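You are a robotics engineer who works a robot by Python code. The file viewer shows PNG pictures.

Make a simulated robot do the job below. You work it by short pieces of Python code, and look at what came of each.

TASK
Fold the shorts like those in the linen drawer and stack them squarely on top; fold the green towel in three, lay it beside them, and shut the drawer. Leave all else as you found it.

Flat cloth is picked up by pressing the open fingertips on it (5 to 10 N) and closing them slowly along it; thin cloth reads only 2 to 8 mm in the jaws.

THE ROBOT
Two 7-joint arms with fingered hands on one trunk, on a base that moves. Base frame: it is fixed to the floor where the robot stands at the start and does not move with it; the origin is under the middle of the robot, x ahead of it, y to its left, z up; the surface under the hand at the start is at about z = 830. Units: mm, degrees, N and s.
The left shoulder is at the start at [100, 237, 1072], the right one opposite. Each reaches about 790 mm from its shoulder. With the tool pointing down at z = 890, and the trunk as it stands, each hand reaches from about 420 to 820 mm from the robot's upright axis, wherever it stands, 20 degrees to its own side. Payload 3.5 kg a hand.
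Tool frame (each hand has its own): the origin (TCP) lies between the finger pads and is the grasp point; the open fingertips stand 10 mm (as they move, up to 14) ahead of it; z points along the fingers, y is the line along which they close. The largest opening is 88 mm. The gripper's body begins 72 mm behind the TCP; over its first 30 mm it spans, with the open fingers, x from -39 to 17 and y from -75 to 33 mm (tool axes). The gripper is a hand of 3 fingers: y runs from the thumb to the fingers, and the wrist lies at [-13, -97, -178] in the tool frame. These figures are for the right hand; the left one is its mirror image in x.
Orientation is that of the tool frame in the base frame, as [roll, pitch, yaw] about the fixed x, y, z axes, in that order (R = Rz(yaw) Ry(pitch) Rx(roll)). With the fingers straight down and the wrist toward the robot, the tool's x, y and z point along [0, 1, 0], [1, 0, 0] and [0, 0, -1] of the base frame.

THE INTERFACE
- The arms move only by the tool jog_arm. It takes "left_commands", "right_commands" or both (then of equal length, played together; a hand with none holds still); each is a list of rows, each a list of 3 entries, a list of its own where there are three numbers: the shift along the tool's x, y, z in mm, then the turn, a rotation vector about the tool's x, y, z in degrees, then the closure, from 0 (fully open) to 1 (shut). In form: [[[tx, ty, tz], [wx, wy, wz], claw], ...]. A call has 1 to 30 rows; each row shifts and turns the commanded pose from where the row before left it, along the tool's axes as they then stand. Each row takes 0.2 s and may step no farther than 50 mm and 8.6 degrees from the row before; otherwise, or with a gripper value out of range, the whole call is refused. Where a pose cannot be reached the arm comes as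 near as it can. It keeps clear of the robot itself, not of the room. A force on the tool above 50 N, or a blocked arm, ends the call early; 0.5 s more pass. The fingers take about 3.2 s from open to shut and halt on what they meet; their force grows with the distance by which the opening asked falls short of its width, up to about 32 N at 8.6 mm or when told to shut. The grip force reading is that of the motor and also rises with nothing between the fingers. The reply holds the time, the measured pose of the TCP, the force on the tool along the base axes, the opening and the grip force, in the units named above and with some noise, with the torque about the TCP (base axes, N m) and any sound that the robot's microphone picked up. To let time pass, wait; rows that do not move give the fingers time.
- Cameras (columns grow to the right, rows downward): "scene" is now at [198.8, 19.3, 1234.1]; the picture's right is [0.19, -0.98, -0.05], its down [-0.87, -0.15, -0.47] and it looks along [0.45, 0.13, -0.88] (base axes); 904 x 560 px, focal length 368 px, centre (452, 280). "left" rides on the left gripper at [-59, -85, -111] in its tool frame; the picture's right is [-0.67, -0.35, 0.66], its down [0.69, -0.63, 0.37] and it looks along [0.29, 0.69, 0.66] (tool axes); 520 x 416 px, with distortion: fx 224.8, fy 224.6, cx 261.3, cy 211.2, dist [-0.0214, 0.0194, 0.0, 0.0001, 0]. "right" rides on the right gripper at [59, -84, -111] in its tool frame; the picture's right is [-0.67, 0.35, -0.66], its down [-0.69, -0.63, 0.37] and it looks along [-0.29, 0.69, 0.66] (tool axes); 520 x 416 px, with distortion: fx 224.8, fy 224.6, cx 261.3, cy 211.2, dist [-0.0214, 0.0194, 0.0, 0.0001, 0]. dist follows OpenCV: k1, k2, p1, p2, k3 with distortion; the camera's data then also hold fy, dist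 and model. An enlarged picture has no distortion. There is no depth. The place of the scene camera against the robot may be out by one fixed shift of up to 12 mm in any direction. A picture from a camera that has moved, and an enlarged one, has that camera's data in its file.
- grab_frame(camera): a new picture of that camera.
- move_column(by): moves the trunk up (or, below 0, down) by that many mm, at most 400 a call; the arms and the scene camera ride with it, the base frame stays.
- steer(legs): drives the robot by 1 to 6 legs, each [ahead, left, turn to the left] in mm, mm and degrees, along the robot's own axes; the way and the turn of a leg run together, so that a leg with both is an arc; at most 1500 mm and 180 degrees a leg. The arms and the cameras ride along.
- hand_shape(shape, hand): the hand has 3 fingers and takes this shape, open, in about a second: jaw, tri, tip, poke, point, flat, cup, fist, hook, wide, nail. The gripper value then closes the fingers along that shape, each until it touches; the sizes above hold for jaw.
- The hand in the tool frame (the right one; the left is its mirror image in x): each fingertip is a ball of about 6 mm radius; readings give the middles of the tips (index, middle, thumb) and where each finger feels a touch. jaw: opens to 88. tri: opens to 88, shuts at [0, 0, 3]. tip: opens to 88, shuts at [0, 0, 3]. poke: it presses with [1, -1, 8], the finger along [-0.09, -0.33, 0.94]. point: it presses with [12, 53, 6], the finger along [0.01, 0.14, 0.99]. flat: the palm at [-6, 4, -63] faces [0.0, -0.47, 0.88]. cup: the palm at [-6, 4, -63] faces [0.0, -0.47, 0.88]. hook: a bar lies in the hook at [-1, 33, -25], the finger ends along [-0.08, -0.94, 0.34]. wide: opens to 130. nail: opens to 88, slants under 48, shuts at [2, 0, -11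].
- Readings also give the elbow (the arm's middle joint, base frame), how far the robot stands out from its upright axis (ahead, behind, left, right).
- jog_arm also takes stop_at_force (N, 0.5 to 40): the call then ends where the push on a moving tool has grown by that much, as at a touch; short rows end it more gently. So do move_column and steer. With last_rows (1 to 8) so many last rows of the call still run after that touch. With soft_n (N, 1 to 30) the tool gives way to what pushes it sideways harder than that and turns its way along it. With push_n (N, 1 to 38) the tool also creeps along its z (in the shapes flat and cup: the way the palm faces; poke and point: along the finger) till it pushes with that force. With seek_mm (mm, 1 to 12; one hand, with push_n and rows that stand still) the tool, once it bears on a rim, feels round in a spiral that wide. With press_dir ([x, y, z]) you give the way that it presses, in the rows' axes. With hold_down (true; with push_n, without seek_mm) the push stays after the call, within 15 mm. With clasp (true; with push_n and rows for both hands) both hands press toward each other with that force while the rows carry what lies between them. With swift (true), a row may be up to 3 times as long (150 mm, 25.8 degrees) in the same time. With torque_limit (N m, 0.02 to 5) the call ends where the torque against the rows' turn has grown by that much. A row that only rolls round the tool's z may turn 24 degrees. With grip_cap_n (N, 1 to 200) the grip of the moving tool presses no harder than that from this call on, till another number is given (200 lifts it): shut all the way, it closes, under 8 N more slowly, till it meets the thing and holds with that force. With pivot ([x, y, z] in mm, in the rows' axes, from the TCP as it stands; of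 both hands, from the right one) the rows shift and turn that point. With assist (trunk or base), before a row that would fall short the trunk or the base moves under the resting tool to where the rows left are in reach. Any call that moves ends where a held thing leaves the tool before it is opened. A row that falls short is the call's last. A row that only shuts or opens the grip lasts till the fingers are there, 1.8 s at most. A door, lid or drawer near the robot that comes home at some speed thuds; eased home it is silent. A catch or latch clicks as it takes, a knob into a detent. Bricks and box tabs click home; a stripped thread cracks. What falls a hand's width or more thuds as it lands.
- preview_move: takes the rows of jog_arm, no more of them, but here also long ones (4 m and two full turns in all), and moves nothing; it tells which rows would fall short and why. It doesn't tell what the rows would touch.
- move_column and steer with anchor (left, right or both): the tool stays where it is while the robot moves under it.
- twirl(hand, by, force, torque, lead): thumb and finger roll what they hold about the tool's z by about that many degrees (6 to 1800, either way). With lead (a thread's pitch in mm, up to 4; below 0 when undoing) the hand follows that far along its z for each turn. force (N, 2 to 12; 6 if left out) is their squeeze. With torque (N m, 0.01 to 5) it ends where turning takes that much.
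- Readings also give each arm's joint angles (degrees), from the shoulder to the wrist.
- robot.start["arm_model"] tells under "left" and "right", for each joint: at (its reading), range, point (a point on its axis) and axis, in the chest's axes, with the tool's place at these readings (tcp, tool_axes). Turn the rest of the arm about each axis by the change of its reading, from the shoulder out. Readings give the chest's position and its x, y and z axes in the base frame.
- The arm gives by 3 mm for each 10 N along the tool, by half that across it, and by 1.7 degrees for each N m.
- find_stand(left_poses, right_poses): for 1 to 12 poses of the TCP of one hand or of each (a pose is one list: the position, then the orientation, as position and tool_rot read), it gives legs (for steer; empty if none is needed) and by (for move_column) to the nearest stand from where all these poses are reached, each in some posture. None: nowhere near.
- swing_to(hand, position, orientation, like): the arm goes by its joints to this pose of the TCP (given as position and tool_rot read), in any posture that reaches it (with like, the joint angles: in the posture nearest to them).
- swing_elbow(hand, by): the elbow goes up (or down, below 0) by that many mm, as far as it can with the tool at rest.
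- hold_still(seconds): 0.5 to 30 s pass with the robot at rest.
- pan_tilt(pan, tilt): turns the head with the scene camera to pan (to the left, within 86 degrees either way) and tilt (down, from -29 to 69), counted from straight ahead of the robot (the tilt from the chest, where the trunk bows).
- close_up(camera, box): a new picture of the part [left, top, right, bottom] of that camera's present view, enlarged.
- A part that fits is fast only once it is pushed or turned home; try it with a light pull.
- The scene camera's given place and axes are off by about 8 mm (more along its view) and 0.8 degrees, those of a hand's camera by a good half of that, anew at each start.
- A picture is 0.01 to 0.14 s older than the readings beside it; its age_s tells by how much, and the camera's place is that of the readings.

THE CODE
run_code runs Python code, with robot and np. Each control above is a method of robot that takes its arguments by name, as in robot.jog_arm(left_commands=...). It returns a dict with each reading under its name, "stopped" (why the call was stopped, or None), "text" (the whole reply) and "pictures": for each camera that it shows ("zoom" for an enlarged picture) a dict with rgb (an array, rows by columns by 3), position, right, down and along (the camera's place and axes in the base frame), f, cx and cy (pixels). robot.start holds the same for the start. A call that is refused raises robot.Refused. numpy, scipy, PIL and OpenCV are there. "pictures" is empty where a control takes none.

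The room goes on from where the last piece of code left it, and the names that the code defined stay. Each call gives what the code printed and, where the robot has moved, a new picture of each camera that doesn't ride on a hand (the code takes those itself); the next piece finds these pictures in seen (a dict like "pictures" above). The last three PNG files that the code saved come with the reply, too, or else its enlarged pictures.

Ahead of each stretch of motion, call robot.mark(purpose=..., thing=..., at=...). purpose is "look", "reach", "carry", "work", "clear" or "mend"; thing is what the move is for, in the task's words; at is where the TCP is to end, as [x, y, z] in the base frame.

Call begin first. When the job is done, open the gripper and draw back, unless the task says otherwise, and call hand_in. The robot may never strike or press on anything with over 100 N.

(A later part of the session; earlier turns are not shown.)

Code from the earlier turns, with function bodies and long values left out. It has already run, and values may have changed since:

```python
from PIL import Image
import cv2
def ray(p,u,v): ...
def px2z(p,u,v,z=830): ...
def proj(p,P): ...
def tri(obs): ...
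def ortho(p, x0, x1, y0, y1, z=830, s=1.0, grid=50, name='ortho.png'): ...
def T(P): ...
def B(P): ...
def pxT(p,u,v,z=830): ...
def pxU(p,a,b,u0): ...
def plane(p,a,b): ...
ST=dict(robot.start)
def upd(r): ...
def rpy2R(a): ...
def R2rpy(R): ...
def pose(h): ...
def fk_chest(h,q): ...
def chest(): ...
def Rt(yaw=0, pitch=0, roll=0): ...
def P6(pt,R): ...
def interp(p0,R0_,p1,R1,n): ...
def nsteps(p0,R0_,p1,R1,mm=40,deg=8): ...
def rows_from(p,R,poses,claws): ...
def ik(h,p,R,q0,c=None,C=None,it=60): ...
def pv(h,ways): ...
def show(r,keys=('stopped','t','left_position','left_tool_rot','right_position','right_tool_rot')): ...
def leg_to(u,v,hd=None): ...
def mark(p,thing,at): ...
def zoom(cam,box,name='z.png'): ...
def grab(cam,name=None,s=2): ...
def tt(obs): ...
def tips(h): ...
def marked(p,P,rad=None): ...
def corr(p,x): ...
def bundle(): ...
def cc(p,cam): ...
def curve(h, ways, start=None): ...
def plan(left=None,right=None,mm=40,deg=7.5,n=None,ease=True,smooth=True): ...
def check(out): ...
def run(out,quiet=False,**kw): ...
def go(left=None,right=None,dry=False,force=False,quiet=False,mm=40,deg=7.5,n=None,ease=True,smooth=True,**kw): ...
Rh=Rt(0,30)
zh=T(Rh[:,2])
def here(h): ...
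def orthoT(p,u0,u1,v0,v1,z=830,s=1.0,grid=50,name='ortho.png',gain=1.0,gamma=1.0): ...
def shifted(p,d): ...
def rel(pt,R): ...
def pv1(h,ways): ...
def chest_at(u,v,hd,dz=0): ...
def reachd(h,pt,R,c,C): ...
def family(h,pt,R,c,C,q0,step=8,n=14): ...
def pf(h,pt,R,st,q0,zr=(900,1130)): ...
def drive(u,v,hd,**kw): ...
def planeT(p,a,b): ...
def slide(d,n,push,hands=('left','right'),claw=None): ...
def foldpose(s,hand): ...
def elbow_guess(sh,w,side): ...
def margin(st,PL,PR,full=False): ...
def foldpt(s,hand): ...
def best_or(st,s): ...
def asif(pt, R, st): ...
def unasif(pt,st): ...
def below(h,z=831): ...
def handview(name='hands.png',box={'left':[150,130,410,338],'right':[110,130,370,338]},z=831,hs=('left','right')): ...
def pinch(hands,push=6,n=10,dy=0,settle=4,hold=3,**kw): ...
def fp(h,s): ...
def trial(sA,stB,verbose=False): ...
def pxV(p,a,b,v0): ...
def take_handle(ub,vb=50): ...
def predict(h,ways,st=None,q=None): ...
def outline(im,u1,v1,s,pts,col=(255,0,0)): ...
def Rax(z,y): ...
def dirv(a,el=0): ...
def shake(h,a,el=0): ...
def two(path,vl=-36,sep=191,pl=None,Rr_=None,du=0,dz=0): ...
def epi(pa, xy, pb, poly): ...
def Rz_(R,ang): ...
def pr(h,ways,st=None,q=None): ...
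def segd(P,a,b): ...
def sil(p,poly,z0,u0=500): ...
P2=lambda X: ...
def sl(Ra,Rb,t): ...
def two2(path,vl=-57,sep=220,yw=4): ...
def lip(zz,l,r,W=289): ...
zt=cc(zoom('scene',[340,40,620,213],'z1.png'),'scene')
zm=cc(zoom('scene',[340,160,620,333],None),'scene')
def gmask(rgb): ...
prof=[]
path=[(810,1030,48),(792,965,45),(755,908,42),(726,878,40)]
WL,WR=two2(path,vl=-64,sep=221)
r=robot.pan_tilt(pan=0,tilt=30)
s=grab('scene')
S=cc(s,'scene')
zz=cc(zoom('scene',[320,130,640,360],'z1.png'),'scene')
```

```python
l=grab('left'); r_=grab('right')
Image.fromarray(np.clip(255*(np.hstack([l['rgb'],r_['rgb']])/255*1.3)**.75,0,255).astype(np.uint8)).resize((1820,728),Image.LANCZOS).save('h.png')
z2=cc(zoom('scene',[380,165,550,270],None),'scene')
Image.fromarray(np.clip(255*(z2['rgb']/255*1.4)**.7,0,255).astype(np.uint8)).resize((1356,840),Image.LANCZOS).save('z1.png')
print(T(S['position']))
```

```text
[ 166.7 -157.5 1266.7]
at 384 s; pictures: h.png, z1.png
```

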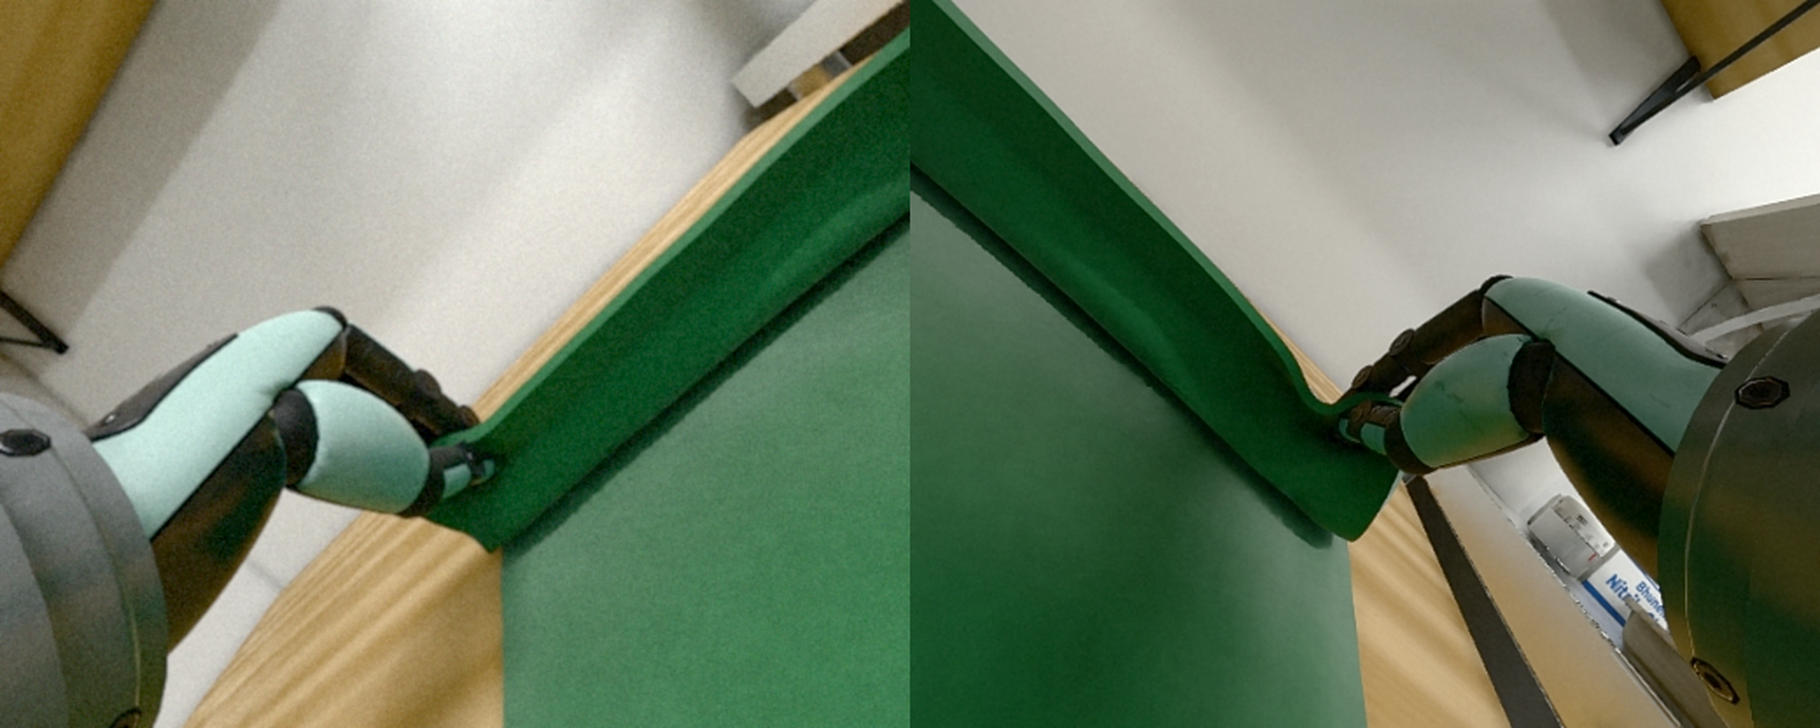

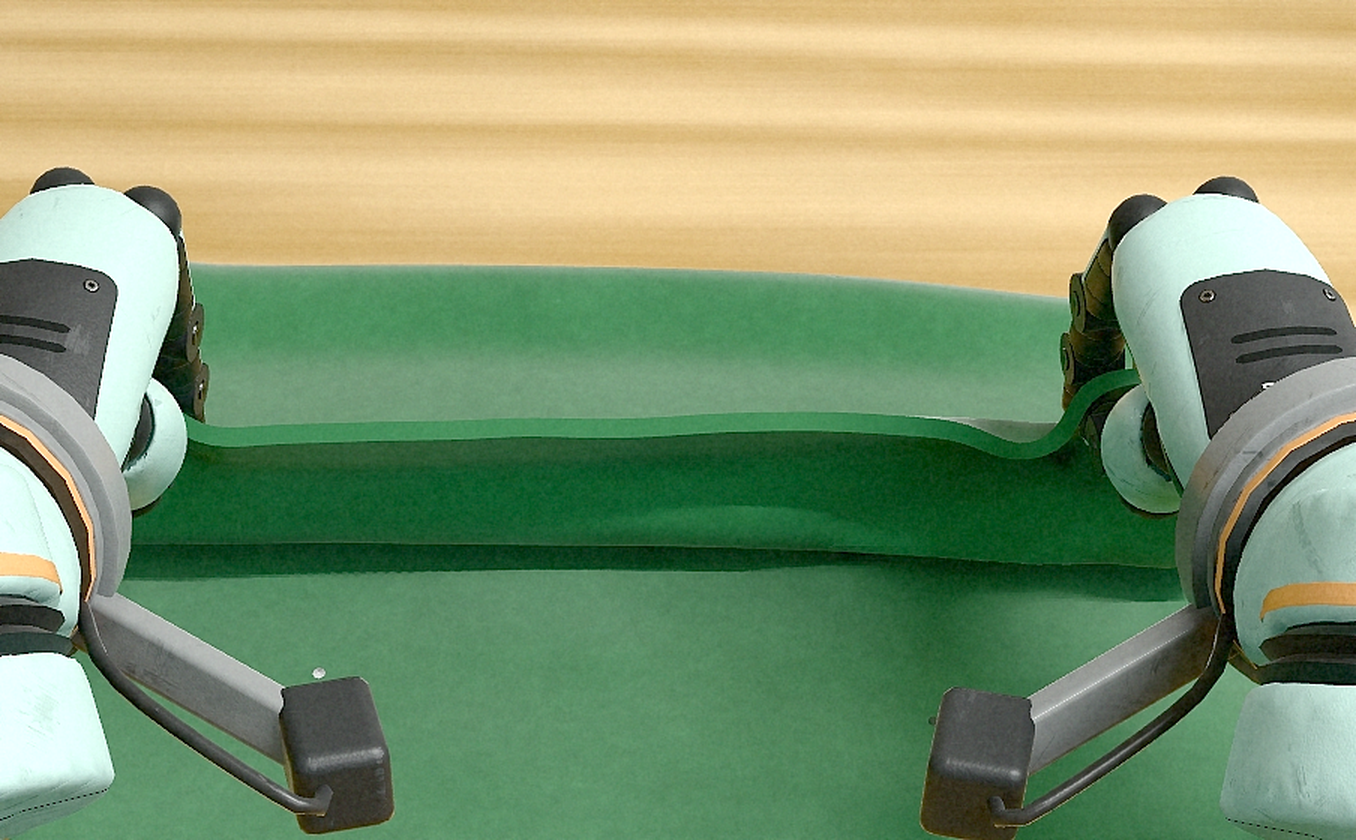

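```python
go(left=[([711,-64,868],Rt(-4,41),1),([700,-64,862],Rt(-4,42),1)],right=[([706,-285,868],Rt(4,41),1),([692,-285,862],Rt(4,42),1)],mm=10,quiet=True)
mark('clear','green towel',[600,-64,900])
run({h+'_commands':[[[0,0,0],[0,0,0],0.74]] for h in('left','right')},quiet=True)
print(ST['left_fingertips'],ST['right_fingertips'],T(ST['left_wrist_force']),T(ST['right_wrist_force']))
go(left=[([672,-64,866],Rt(-4,42),.74),([640,-64,878],Rt(-4,40),.74),([600,-64,905],Rt(-4,34),.6)],
   right=[([664,-285,866],Rt(4,42),.74),([632,-285,878],Rt(4,40),.74),([595,-285,905],Rt(4,34),.6)],mm=14)
s=grab('scene');S=cc(s,'scene');zz=cc(zoom('scene',[320,130,640,360],'z1.png'),'scene')
orthoT(zz,420,920,-420,60,z=842,s=2,gain=1.3,gamma=.8,name='o.png');
l=grab('left'); r_=grab('right')
Image.fromarray(np.clip(255*(np.hstack([l['rgb'],r_['rgb']])/255*1.3)**.75,0,255).astype(np.uint8)).resize((1820,728),Image.LANCZOS).save('h.png')
```

```text
[[-4.8, 17.3, 4.1], [9.5, 18.0, 3.0], [-0.2, -18.8, 2.0]] [[5.1, 17.5, 2.8], [-8.8, 23.8, 4.3], [0.0, -19.1, 1.7]] [1.7 0.4 0.2] [ 0.2 -0.2 -0.5]
stopped: None t 389.9
  left T [600.4 -64.4 904.9] rot [145.7  -0.2  96.3] F [1.  0.8 0.2] gap 34.0 gf 0.1 q [ 51.   21.5 -25.  106.1  17.1 -83.4  64.9] elb [251.  144.4 856. ]
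  right T [ 594.8 -285.4  904.8] rot [145.8  -0.2 103.7] F [-0.3 -0.2 -3.2] gap 35.7 gf 0.0 q [ 51.5  35.5 -29.9 110.2  24.2 -81.5  73.5] elb [ 249.8 -516.5  886. ]
  robot [ -49.6 -153.5] 9.8 chest [  -7.4 -153.3 1073.5] 13.7 [-156.0, 298.0] [690.0, 260.0, 370.0, 440.0]
at 390 s; pictures: scene, z1.png, o.png, h.png
```

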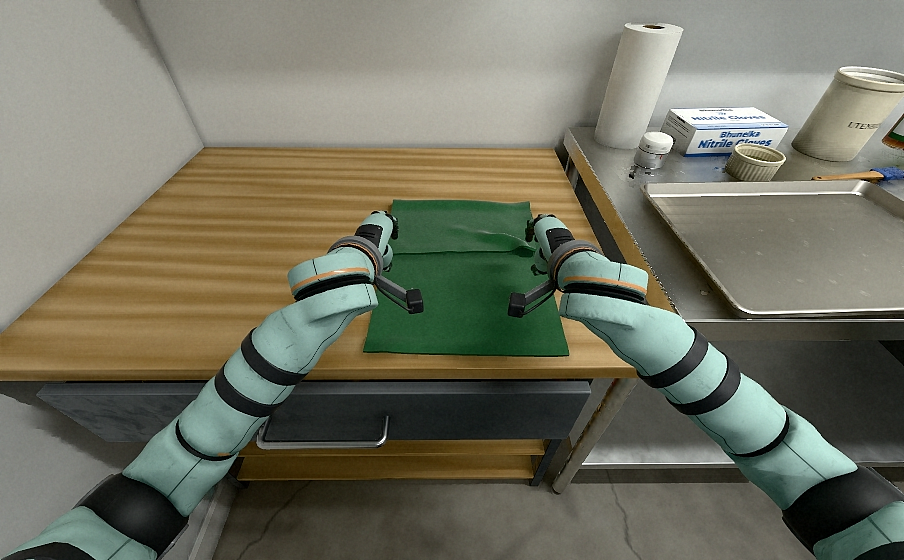

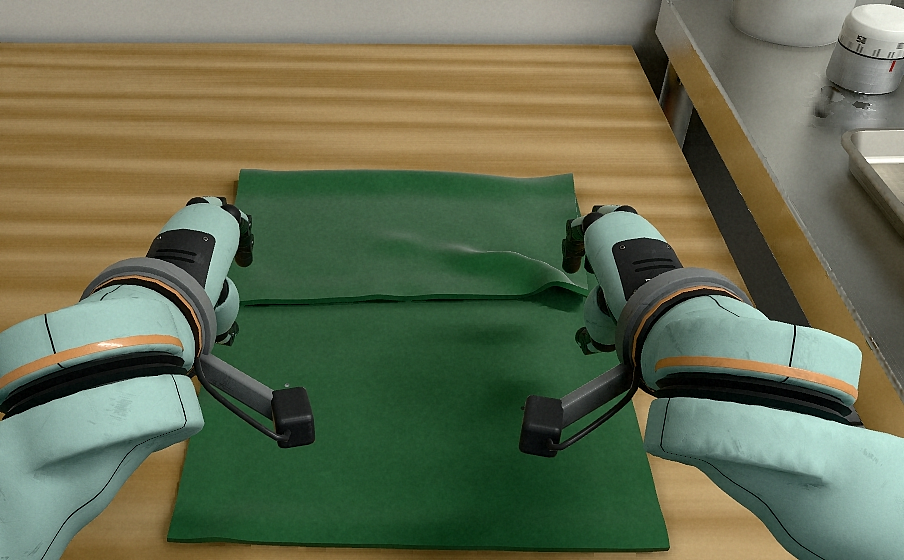

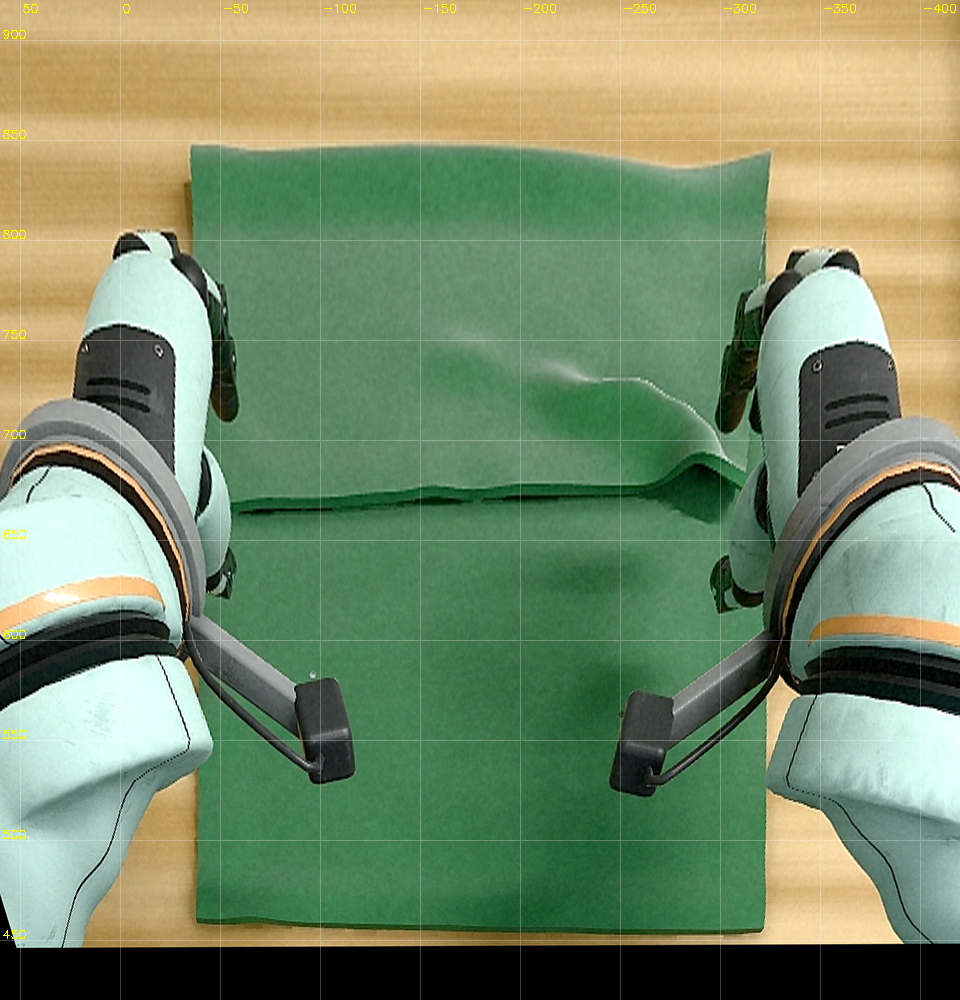

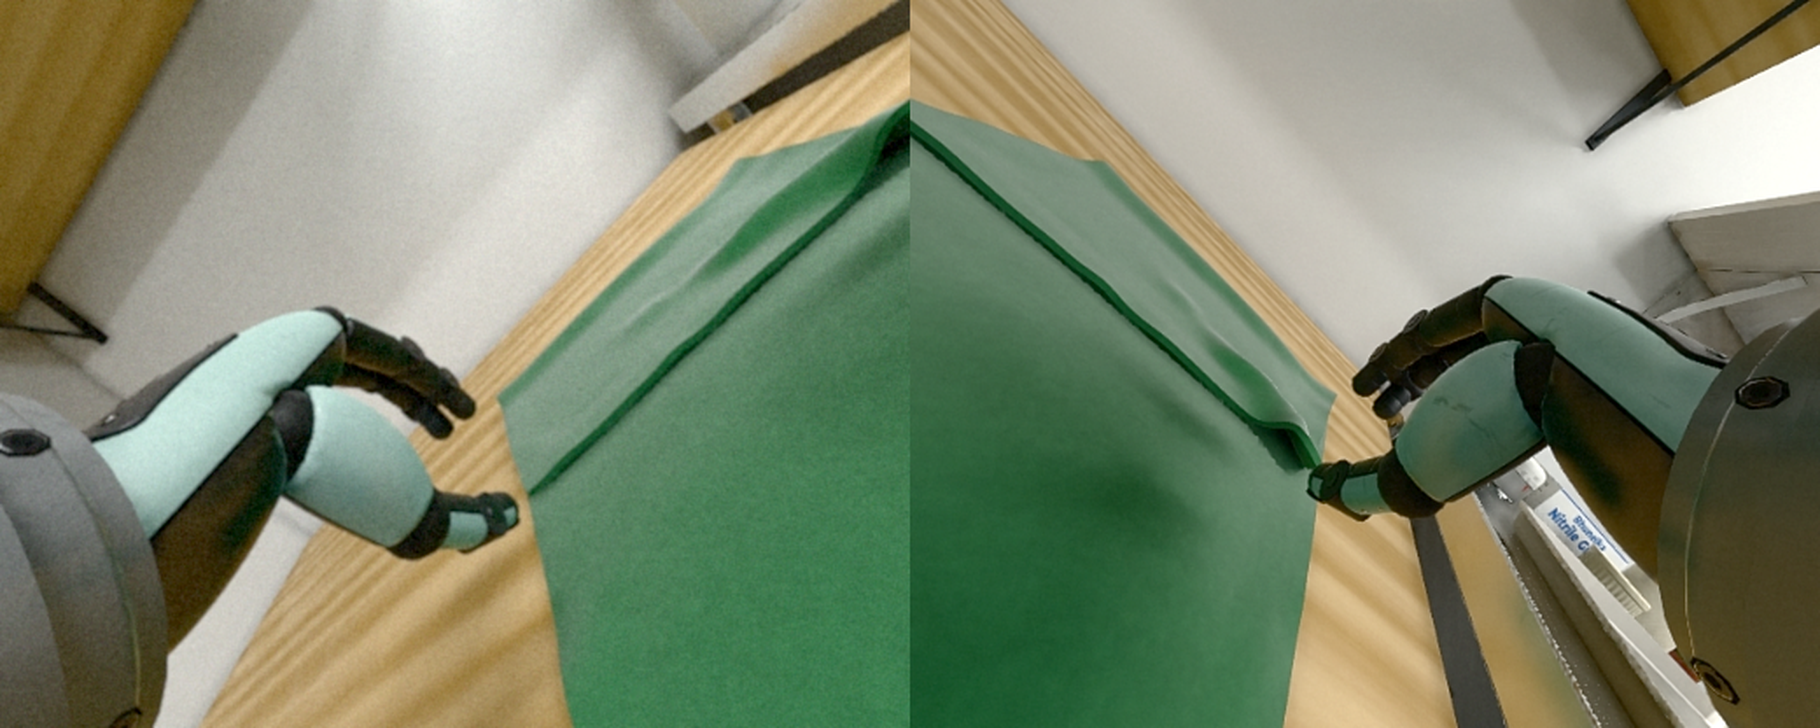

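```python
print(pxT(S,275,446,722),pxT(S,375,445,722))
mark('reach','linen drawer handle',[383,50,716])
drive(-365,-103,0)
s=grab('scene');S=cc(s,'scene')
orthoT(S,280,520,-150,200,z=722,s=3,gain=1.3,gamma=.8,name='o.png');
print(zh,T(Rh[:,2]))
bar=np.array([380,50,722.])
go(left=[(bar-95*zh,Rh,0.62),(bar-40*zh,Rh,0.62),(bar+7*zh,Rh,0.62)],mm=28,dry=True)
```

```text
[379.7  94.1 722. ] [381.5 -49.9 722. ]
stopped: None t 392.7
  left T [280.4 -11.1 904.2] rot [145.7  -0.3  96.8] F [0.  0.8 1.7] gap 34.0 gf 0.0 q [ 50.9  21.5 -25.  106.1  17.1 -83.4  64.9] elb [-71.  195.4 856. ]
  right T [ 277.4 -232.1  904.2] rot [145.8  -0.2 104.2] F [ 0.2  0.4 -1.2] gap 35.7 gf 0.2 q [ 51.6  35.5 -29.9 110.   24.1 -81.4  73.5] elb [ -66.4 -466.6  886. ]
  robot [-367.9 -105. ] 10.3 chest [-326.3 -105.4 1073.4] 13.7 [-156.0, 299.0] [690.0, 260.0, 370.0, 440.0]
[ 0.5 -0.  -0.9] [ 0.5 -0.  -0.9]
11 rows: every row is in reach
at 393 s; pictures: scene, o.png
```

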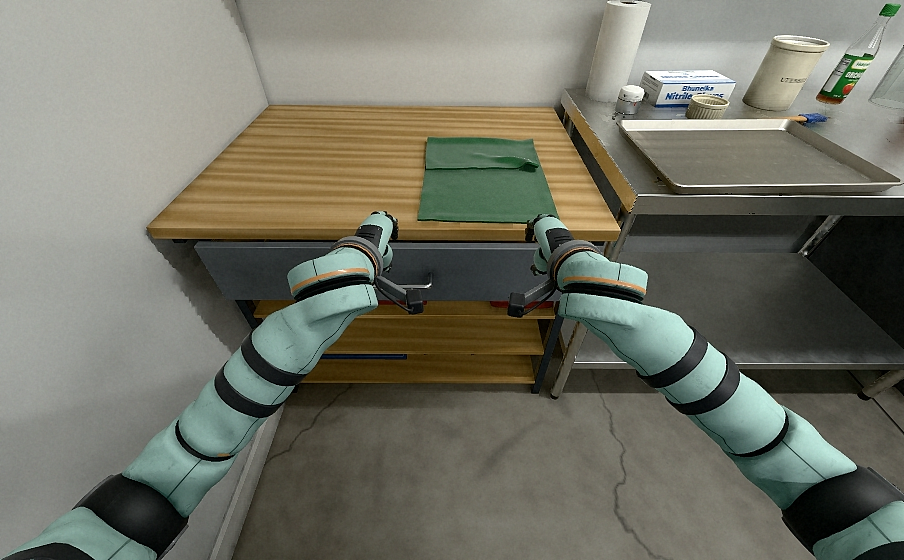

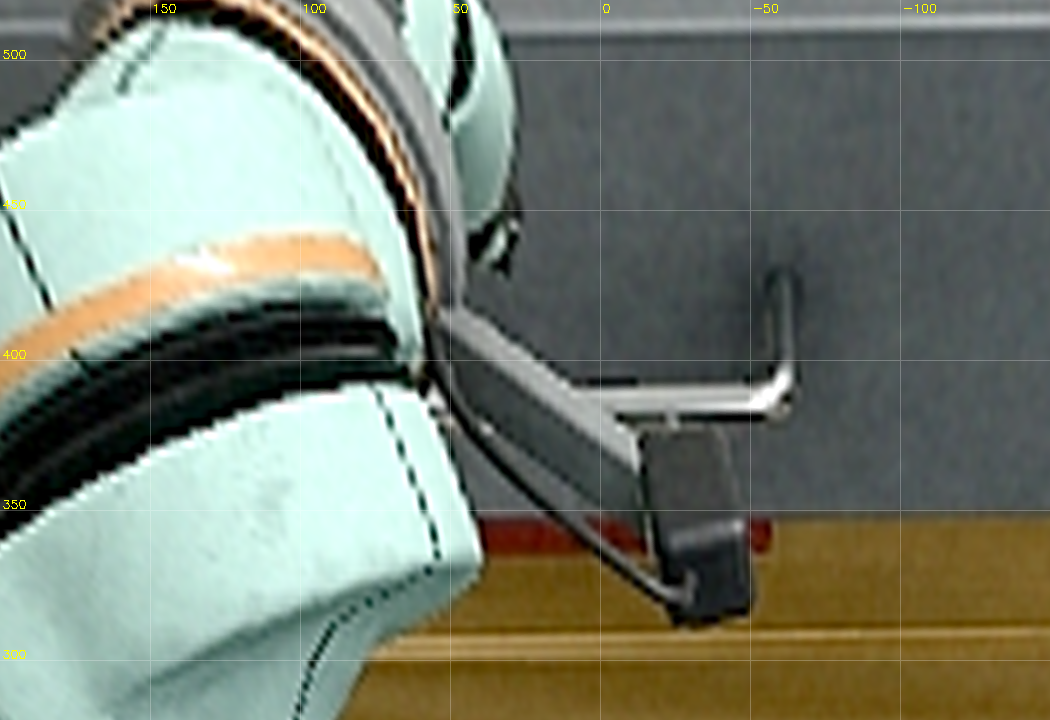

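```python
take_handle(382)
p=here('left');print(p)
mark('work','linen drawer',[45,50,716])
go(left=[([45,p[1],p[2]],None,1.0)],mm=18)
s=grab('scene');S=cc(s,'scene')
```

```text
stopped: None t 398.9
  left T [385.1  49.8 714.1] rot [150.    0.1 100. ] F [-0.4 -0.6  1.6] gap 0.0 gf 32.2 q [ 55.9  18.9 -29.7  54.9  -6.5 -36.3  67.4] elb [-52.7 172.8 869. ]
  right T [ 277.4 -232.   904.2] rot [145.8  -0.2 104.2] F [-0.   0.5 -0.6] gap 35.7 gf 0.1 q [ 51.5  35.5 -29.9 110.2  24.1 -81.5  73.5] elb [ -67.3 -466.4  886. ]
  robot [-367.8 -105. ] 10.3 chest [-325.8 -105.3 1073.5] 13.8 [-156.0, 299.0] [780.0, 260.0, 350.0, 440.0]
  >> left_mean force: [0.82, 0.0, 1.23]
  >> left_touch: [[-6.6, 4.4, -10.0], -, [-0.8, -4.5, -5.1]]
  >> right_mean force: [0.17, 0.72, -1.25]
[[-5.1, 2.3, 2.9], [9.0, 0.1, 0.4], [0.0, -4.7, 1.9]]
[385.1  49.8 714.1]
stopped: None t 403.9
  left T [ 51.7  48.3 711.9] rot [150.3   0.1 100.2] F [21.4 -7.7 -4.9] gap 0.0 gf 31.8 q [  0.1  26.9 -35.6 129.1 -20.5 -65.   74. ] elb [-335.4  256.4  791. ]
  right T [ 278.6 -232.7  903.3] rot [145.9  -0.2 104.2] F [ 0.1  0.6 -1.8] gap 35.7 gf 0.1 q [ 51.5  35.5 -29.8 110.4  24.2 -81.7  73.6] elb [ -67.3 -466.4  886. ]
  robot [-367.8 -105. ] 10.3 chest [-323.4 -106.2 1073. ] 13.9 [-156.0, 299.0] [680.0, 260.0, 430.0, 440.0]
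  >> left_touch: [[-6.0, 10.0, -10.4], [9.1, 5.3, -6.3], [-0.7, 0.5, -6.7]]
at 404 s; pictures: scene
```

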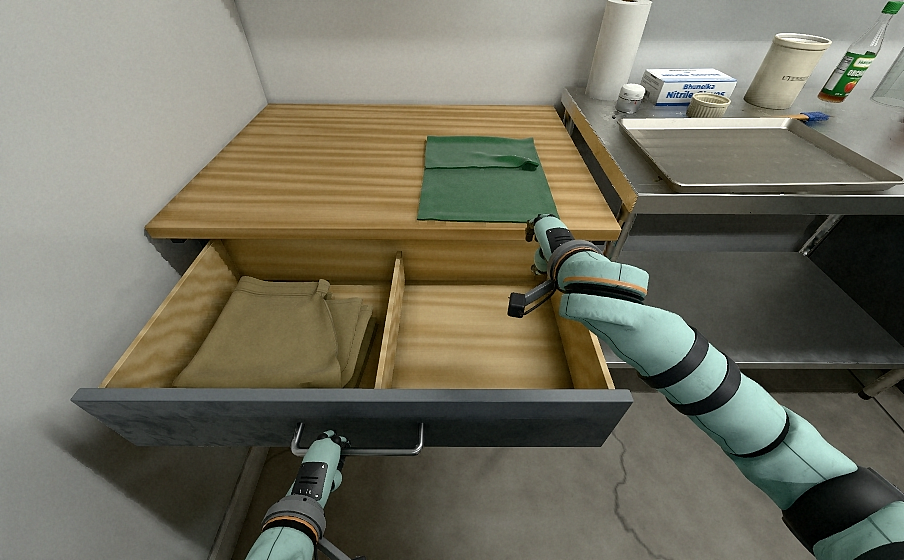

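```python
print('right wall top',pxT(S,612,386,778),pxT(S,594,335,778),'divider',pxT(S,378,386,778),pxT(S,399,258,778),'front',pxT(S,500,390,802),pxT(S,500,402,802))
print('floor',pxT(S,406,285,650),pxT(S,572,387,650),pxT(S,392,387,650))
st=(-195,-165,0)
for h,v,q0 in(('left',-60,[51,21.5,-25,106,17,-83,65]),('right',-285,[51.5,35.5,-30,110,24,-81,73])):
    yw=-4 if h=='left' else 4
    predict(h,[([464,v,812],Rt(yw,45)),([430,v,842],Rt(yw,52)),([330,v,890],Rt(yw,35)),([255,v,905],Rt(yw,20)),([320,v,970],Rt(yw,10)),([410,v,1000],Rt(yw,0)),([500,v,935],Rt(yw,-8)),([555,v,870],Rt(yw,-8))],st=st,q=np.array(q0,float))
```

```text
right wall top [ 129.3 -344.6  778. ] [ 222. -343.  778.] divider [125.3  -1.9 778. ] [409.6  -1.  778. ] front [ 107.6 -176.2  802. ] [  90.  -174.7  802. ]
floor [460.1   0.2 650. ] [ 199.6 -331.7  650. ] [195.7   0.2 650. ]
   left [464 -60 812] [ 40.  24. -32.  97. -15. -54.  76.] 0.0 elb [ 60. 156. 823.] wr [271. -34. 869.]
   left [430 -60 842] [ 34.  24. -32. 106. -24. -55.  79.] 0.0 elb [ 33. 164. 810.] wr [232. -33. 875.]
   left [330 -60 890] [ 31.  18. -26. 133.  12. -95.  64.] 0.0 elb [ 16. 140. 795.] wr [150. -35. 980.]
   left [255 -60 905] [  30.   -2.  -20.  143.   30. -132.   61.] 7.5 elb [ -1.  39. 783.] wr [ 109.  -39. 1036.]
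   left [320 -60 970] [  56.  -19.    5.  127.   39. -155.   57.] 0.0 elb [ 83. -62. 865.] wr [ 195.  -39. 1128.]
   left [ 410  -60 1000] [  76.  -11.   19.   97.   42. -152.   58.] 0.0 elb [154. -47. 940.] wr [ 314.  -41. 1178.]
   left [500 -60 935] [  82.    5.    9.   62.   41. -122.   50.] 0.0 elb [191.  17. 976.] wr [ 430.  -42. 1125.]
   left [555 -60 870] [ 91.  10.   0.  27.  35. -86.  36.] 0.1 elb [ 206.   22. 1031.] wr [ 485.  -42. 1060.]
   right [ 464 -285  812] [ 42.  31. -38.  98. -13. -57.  84.] 0.0 elb [  71. -515.  842.] wr [ 271. -311.  869.]
   right [ 430 -285  842] [ 37.  31. -37. 107. -22. -59.  87.] 0.0 elb [  45. -525.  829.] wr [ 232. -312.  875.]
   right [ 330 -285  890] [ 34.  28. -29. 134.  17. -96.  73.] 0.0 elb [  31. -514.  816.] wr [ 150. -310.  980.]
   right [ 255 -285  905] [  32.    7.  -20.  143.   40. -137.   71.] 16.6 elb [  16. -416.  787.] wr [ 115. -304. 1033.]
   right [ 320 -285  970] [  56.  -14.    5.  128.   52. -163.   67.] 0.2 elb [  93. -293.  860.] wr [ 195. -306. 1128.]
   right [ 410 -285 1000] [  75.   -5.   15.   98.   54. -158.   67.] 0.0 elb [ 162. -312.  934.] wr [ 314. -304. 1178.]
   right [ 500 -285  935] [  80.   10.    2.   63.   50. -122.   54.] 0.0 elb [ 195. -375.  976.] wr [ 430. -303. 1125.]
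   right [ 555 -285  870] [ 89.  13.  -6.  30.  42. -88.  37.] 0.0 elb [ 207. -367. 1025.] wr [ 485. -303. 1060.]
at 404 s; pictures: none, as the robot has not moved
```

```python
st=(-212,-165,0)
mark('clear','linen drawer handle',[120,55,868])
run({'left_commands':[[[0,0,0],[0,0,0],0.62]]},quiet=True)
p=here('left');print(p)
PL=asif([425,-65,872],Rt(-4,42),st);PR=asif([420,-295,872],Rt(4,42),st);print(PL[0],PR[0])
WL=[(p-31*zh+[4,0,0],Rh,.62),([45,38,785],Rt(0,12),.62),([59,30,830],Rt(0,0),.62),([130,20,880],Rt(0,8),.4),(PL[0],PL[1],.1)]
predict('left',WL);predict('right',[PR])
go(left=WL,right=[(PR[0],PR[1],.1)],mm=22,dry=True)
```

```text
[ 54.   47.8 710.2]
[268.7  -2.1 872. ] [ 264.7 -232.1  872. ]
   left [ 42.  48. 737.] [  0.  27. -35. 133. -17. -69.  71.] 0.0 elb [-336.  254.  791.] wr [-130.   60.  843.]
   left [ 45  38 785] [  11.   11.  -23.  140.   21. -109.   59.] 0.1 elb [-279.  176.  766.] wr [-87.  51. 939.]
   left [ 59  30 830] [  25.  -12.   -9.  137.   36. -143.   58.] 0.0 elb [-214.   59.  781.] wr [ -38.   43. 1008.]
   left [130  20 880] [  39.   -7.   -6.  128.   36. -137.   58.] 0.0 elb [-146.   71.  804.] wr [   9.   33. 1043.]
   left [269.  -2. 872.] [ 41.  19. -24. 106.   0. -66.  61.] 0.0 elb [-117.  196.  821.] wr [ 79.  23. 939.]
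   right [ 265. -232.  872.] [ 44.  35. -34. 110.   5. -70.  78.] 0.0 elb [ -98. -474.  861.] wr [  75. -259.  939.]
20 rows: every row is in reach
at 407 s; pictures: scene
```

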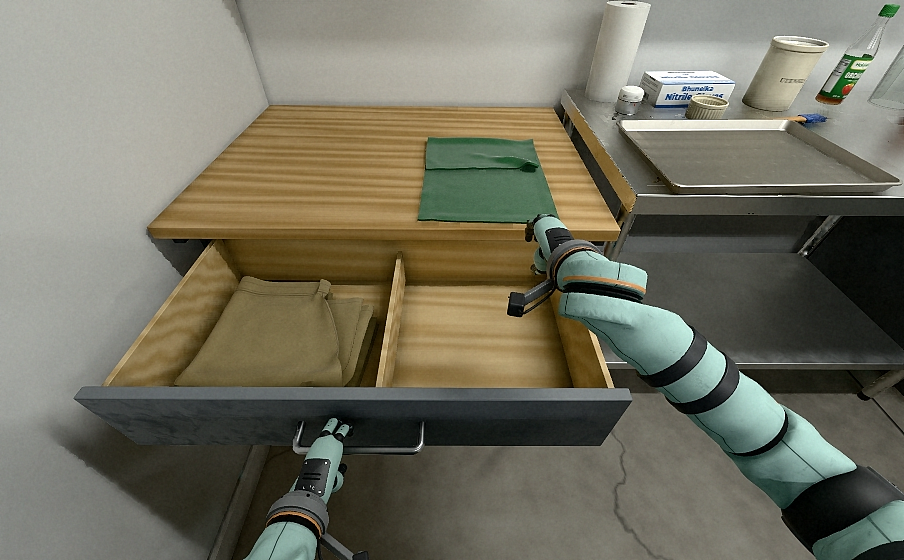

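```python
print(T(ST['left_wrist_force']),ST.get('left_touch'))
WL[0]=([41,48,742],Rh,.62)
go(left=WL,right=[(PR[0],PR[1],.1)],mm=22)
```

```text
[0.3 0.7 0.9] [[-6.0, 10.0, -10.4], [9.1, 5.3, -6.3], [-0.7, 0.5, -6.7]]
stopped: None t 411.4
  left T [259.8  -0.5 877.6] rot [137.9  -0.2  96.1] F [1.3 0.5 0.7] gap 80.6 gf 0.1 q [ 45.7  30.8 -34.7 111.    4.3 -74.   77.2] elb [-95.  243.3 853. ]
  right T [ 264.5 -233.2  871.6] rot [138.3   0.1 104.2] F [ 0.2 -1.1  0. ] gap 80.6 gf 0.1 q [ 44.   35.5 -33.5 111.6   5.7 -71.   77.7] elb [ -98.3 -475.1  860. ]
  robot [-367.8 -105. ] 10.3 chest [-326.5 -105.2 1072.8] 13.8 [-156.0, 299.0] [680.0, 260.0, 420.0, 440.0]
at 411 s; pictures: scene
```

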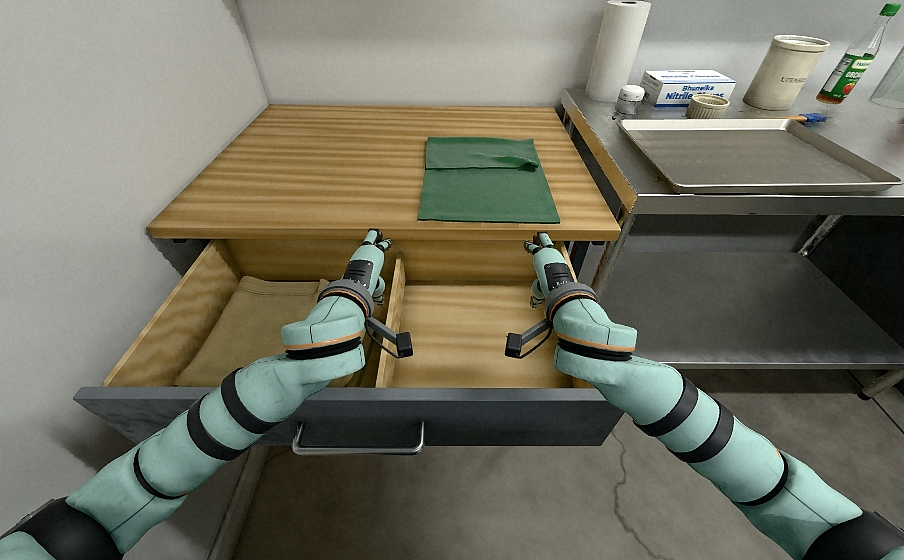

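```python
mark('reach','green towel',[425,-65,872])
for h in('left','right'):
    r=robot.swing_elbow(hand=h,by=100);upd(r)
show(r)
drive(-212,-165,0)
r=robot.pan_tilt(pan=0,tilt=33);upd(r)
s=grab('scene');S=cc(s,'scene');zz=cc(zoom('scene',[330,120,620,300],'z1.png'),'scene')
orthoT(zz,400,900,-420,60,z=836,s=2,gain=1.3,gamma=.8,name='o.png');
```

```text
stopped: None t 413.5
  left T [259.9  -0.4 877.8] rot [137.9  -0.1  96. ] F [1.1 0.7 0.4] gap 80.6 gf 0.0 q [ 62.8  47.  -58.9 111.7  11.2 -81.5 106. ] elb [-47.2 289.7 946. ]
  right T [ 264.9 -233.   871.4] rot [137.8   0.2 104.1] F [ 0.1  1.4 -1.7] gap 80.6 gf 0.1 q [ 60.8  51.3 -58.3 112.2   9.3 -77.5 106.6] elb [ -54.9 -516.3  951. ]
  robot [-367.8 -105. ] 10.3 chest [-326.5 -105.2 1073.6] 13.7 [-156.0, 299.0] [680.0, 260.0, 460.0, 480.0]
stopped: None t 415.6
  left T [418.  -62.6 878.5] rot [137.9  -0.1  95.8] F [ 0.9 -0.7  0. ] gap 80.6 gf 0.0 q [ 62.8  47.  -58.9 111.8  11.3 -81.6 106. ] elb [111.5 228.1 947. ]
  right T [ 422.3 -295.2  872.1] rot [137.8   0.2 104. ] F [-0.9 -0.5 -2.5] gap 80.6 gf 0.1 q [ 60.7  51.3 -58.2 112.2   9.5 -77.5 106.3] elb [ 100.7 -578.4  952. ]
  robot [-212.3 -167.8] 10.3 chest [-168.7 -165.3 1073.6] 13.7 [-156.0, 299.0] [680.0, 260.0, 460.0, 480.0]
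at 417 s; pictures: scene, z1.png, o.png
```

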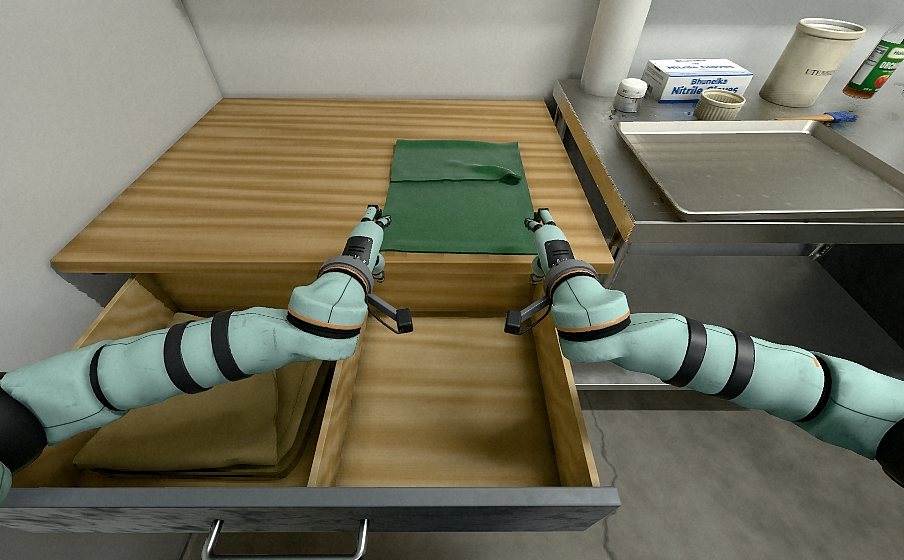

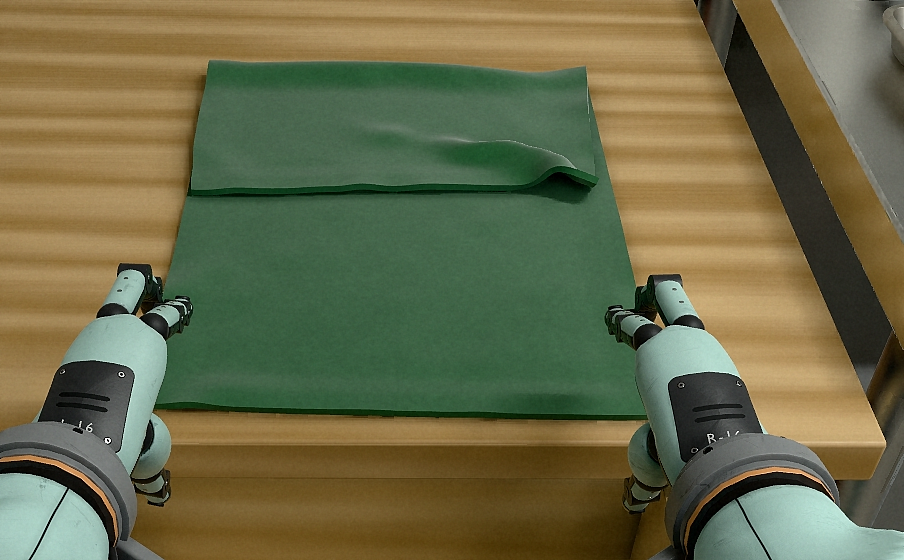

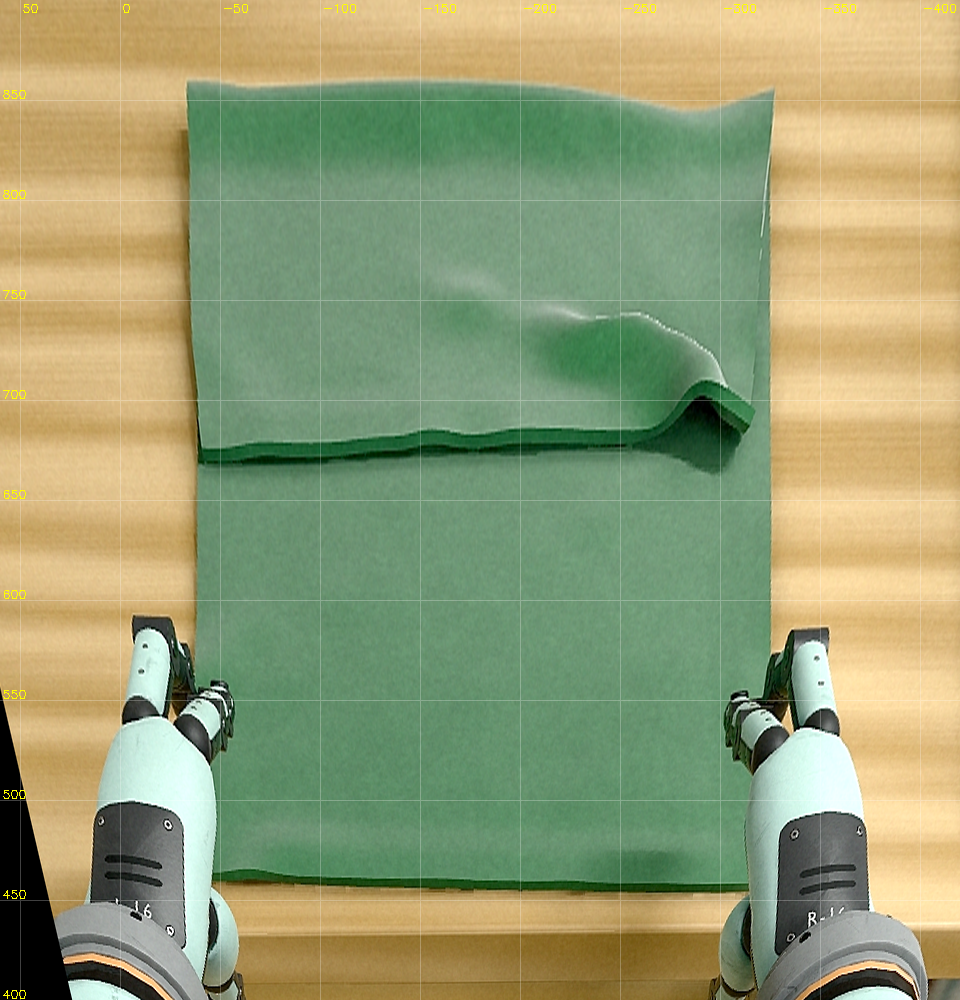

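```python
def tcp_for(h,R,which,pt,g=None):
    t=np.array(ST[h+'_fingertips'],float)
    off=(t[:2].mean(0) if which=='f' else t[2]).copy()
    if g is not None: off[1]=(g/2+6)*(1 if which=='f' else -1)
    off[0]=0
    return np.array(pt,float)-T(R@off)
RL,RR=Rt(-4,45),Rt(4,45)
a=tcp_for('left',RL,'f',[501,-67,848]);b=tcp_for('right',RR,'f',[501,-293,848]);print(a,b,ST['left_fingertips'],ST['right_fingertips'])
mark('reach','green towel',a)
go(left=[(a+[-12,0,20],RL,.1),(a,RL,.1)],right=[(b+[-12,0,20],RR,.1),(b,RR,.1)],mm=14)
for h in('left','right'): print([T(x).round() for x in tips(h)])
mark('work','green towel',a+[-56,0,-5])
out={}
for h in('left','right'):
    p,R=pose(h);d=R.T@B([-56,0,0]);w=np.array([.5,1,1,1,1,1,.5]);w/=w.sum()
    out[h+'_commands']=[[[0,0,0],[0,0,0],.1]]*4+[[(d*x).tolist(),[0,0,0],.1] for x in w]
r=run(out,push_n=5,press_dir=[0,-.707,.707])
for h in('left','right'): print([T(x).round() for x in tips(h)])
s=grab('scene');S=cc(s,'scene');zz=cc(zoom('scene',[330,140,620,320],'z1.png'),'scene')
orthoT(zz,380,880,-420,60,z=836,s=2,gain=1.3,gamma=.8,name='o.png');
l=grab('left'); r_=grab('right')
Image.fromarray(np.clip(255*(np.hstack([l['rgb'],r_['rgb']])/255*1.3)**.75,0,255).astype(np.uint8)).resize((1820,728),Image.LANCZOS).save('h.png')
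```

```text
[466.9 -64.6 819.3] [ 466.5 -295.4  818.1] [[-5.3, 44.4, 4.2], [9.2, 44.6, 3.5], [1.0, -45.7, 2.6]] [[5.3, 44.9, 3.5], [-8.7, 46.3, 3.1], [0.0, -45.9, 1.9]]
stopped: None t 418.5
  left T [466.6 -64.7 819.5] rot [135.    0.1  95.8] F [ 1.2 -0.8  1.9] gap 80.6 gf 0.0 q [ 62.8  41.  -64.   93.7  -4.8 -67.9 112. ] elb [117.9 201.5 928. ]
  right T [ 466.7 -295.7  818.4] rot [135.   -0.1 103.9] F [-0.7 -1.1 -1.6] gap 80.6 gf 0.1 q [ 60.3  45.2 -62.3  95.6  -6.1 -65.3 111.9] elb [ 107.2 -553.2  930. ]
  robot [-212.4 -167.7] 10.3 chest [-168.2 -165.4 1073.5] 13.7 [-156.0, 299.0] [720.0, 260.0, 430.0, 460.0]
[array([500., -73., 848.]), array([501., -58., 849.]), array([436., -62., 785.])]
[array([ 500., -288.,  848.]), array([ 502., -302.,  849.]), array([ 436., -298.,  785.])]
stopped: None t 421.2
  left T [410.5 -64.4 811. ] rot [135.    0.1  95.9] F [ 3.  -0.2  0.9] gap 80.6 gf 0.1 q [ 55.1  42.5 -62.  105.2  -6.2 -75.8 111.4] elb [ 89.5 218.7 904. ]
  right T [ 411.2 -295.1  805.5] rot [134.3  -0.1 103.9] F [ 4.  -1.1  7.3] gap 79.8 gf 0.1 q [ 51.8  46.4 -60.1 106.2  -9.6 -72.2 112.2] elb [  76.  -569.1  905. ]
  robot [-212.3 -167.7] 10.3 chest [-169.8 -164.9 1073.7] 13.6 [-156.0, 299.0] [670.0, 260.0, 450.0, 470.0]
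[array([444., -72., 839.]), array([445., -58., 840.]), array([380., -61., 777.])]
[array([ 446., -288.,  837.]), array([ 448., -301.,  837.]), array([ 381., -297.,  771.])]
at 421 s; pictures: scene, z1.png, o.png, h.png
```

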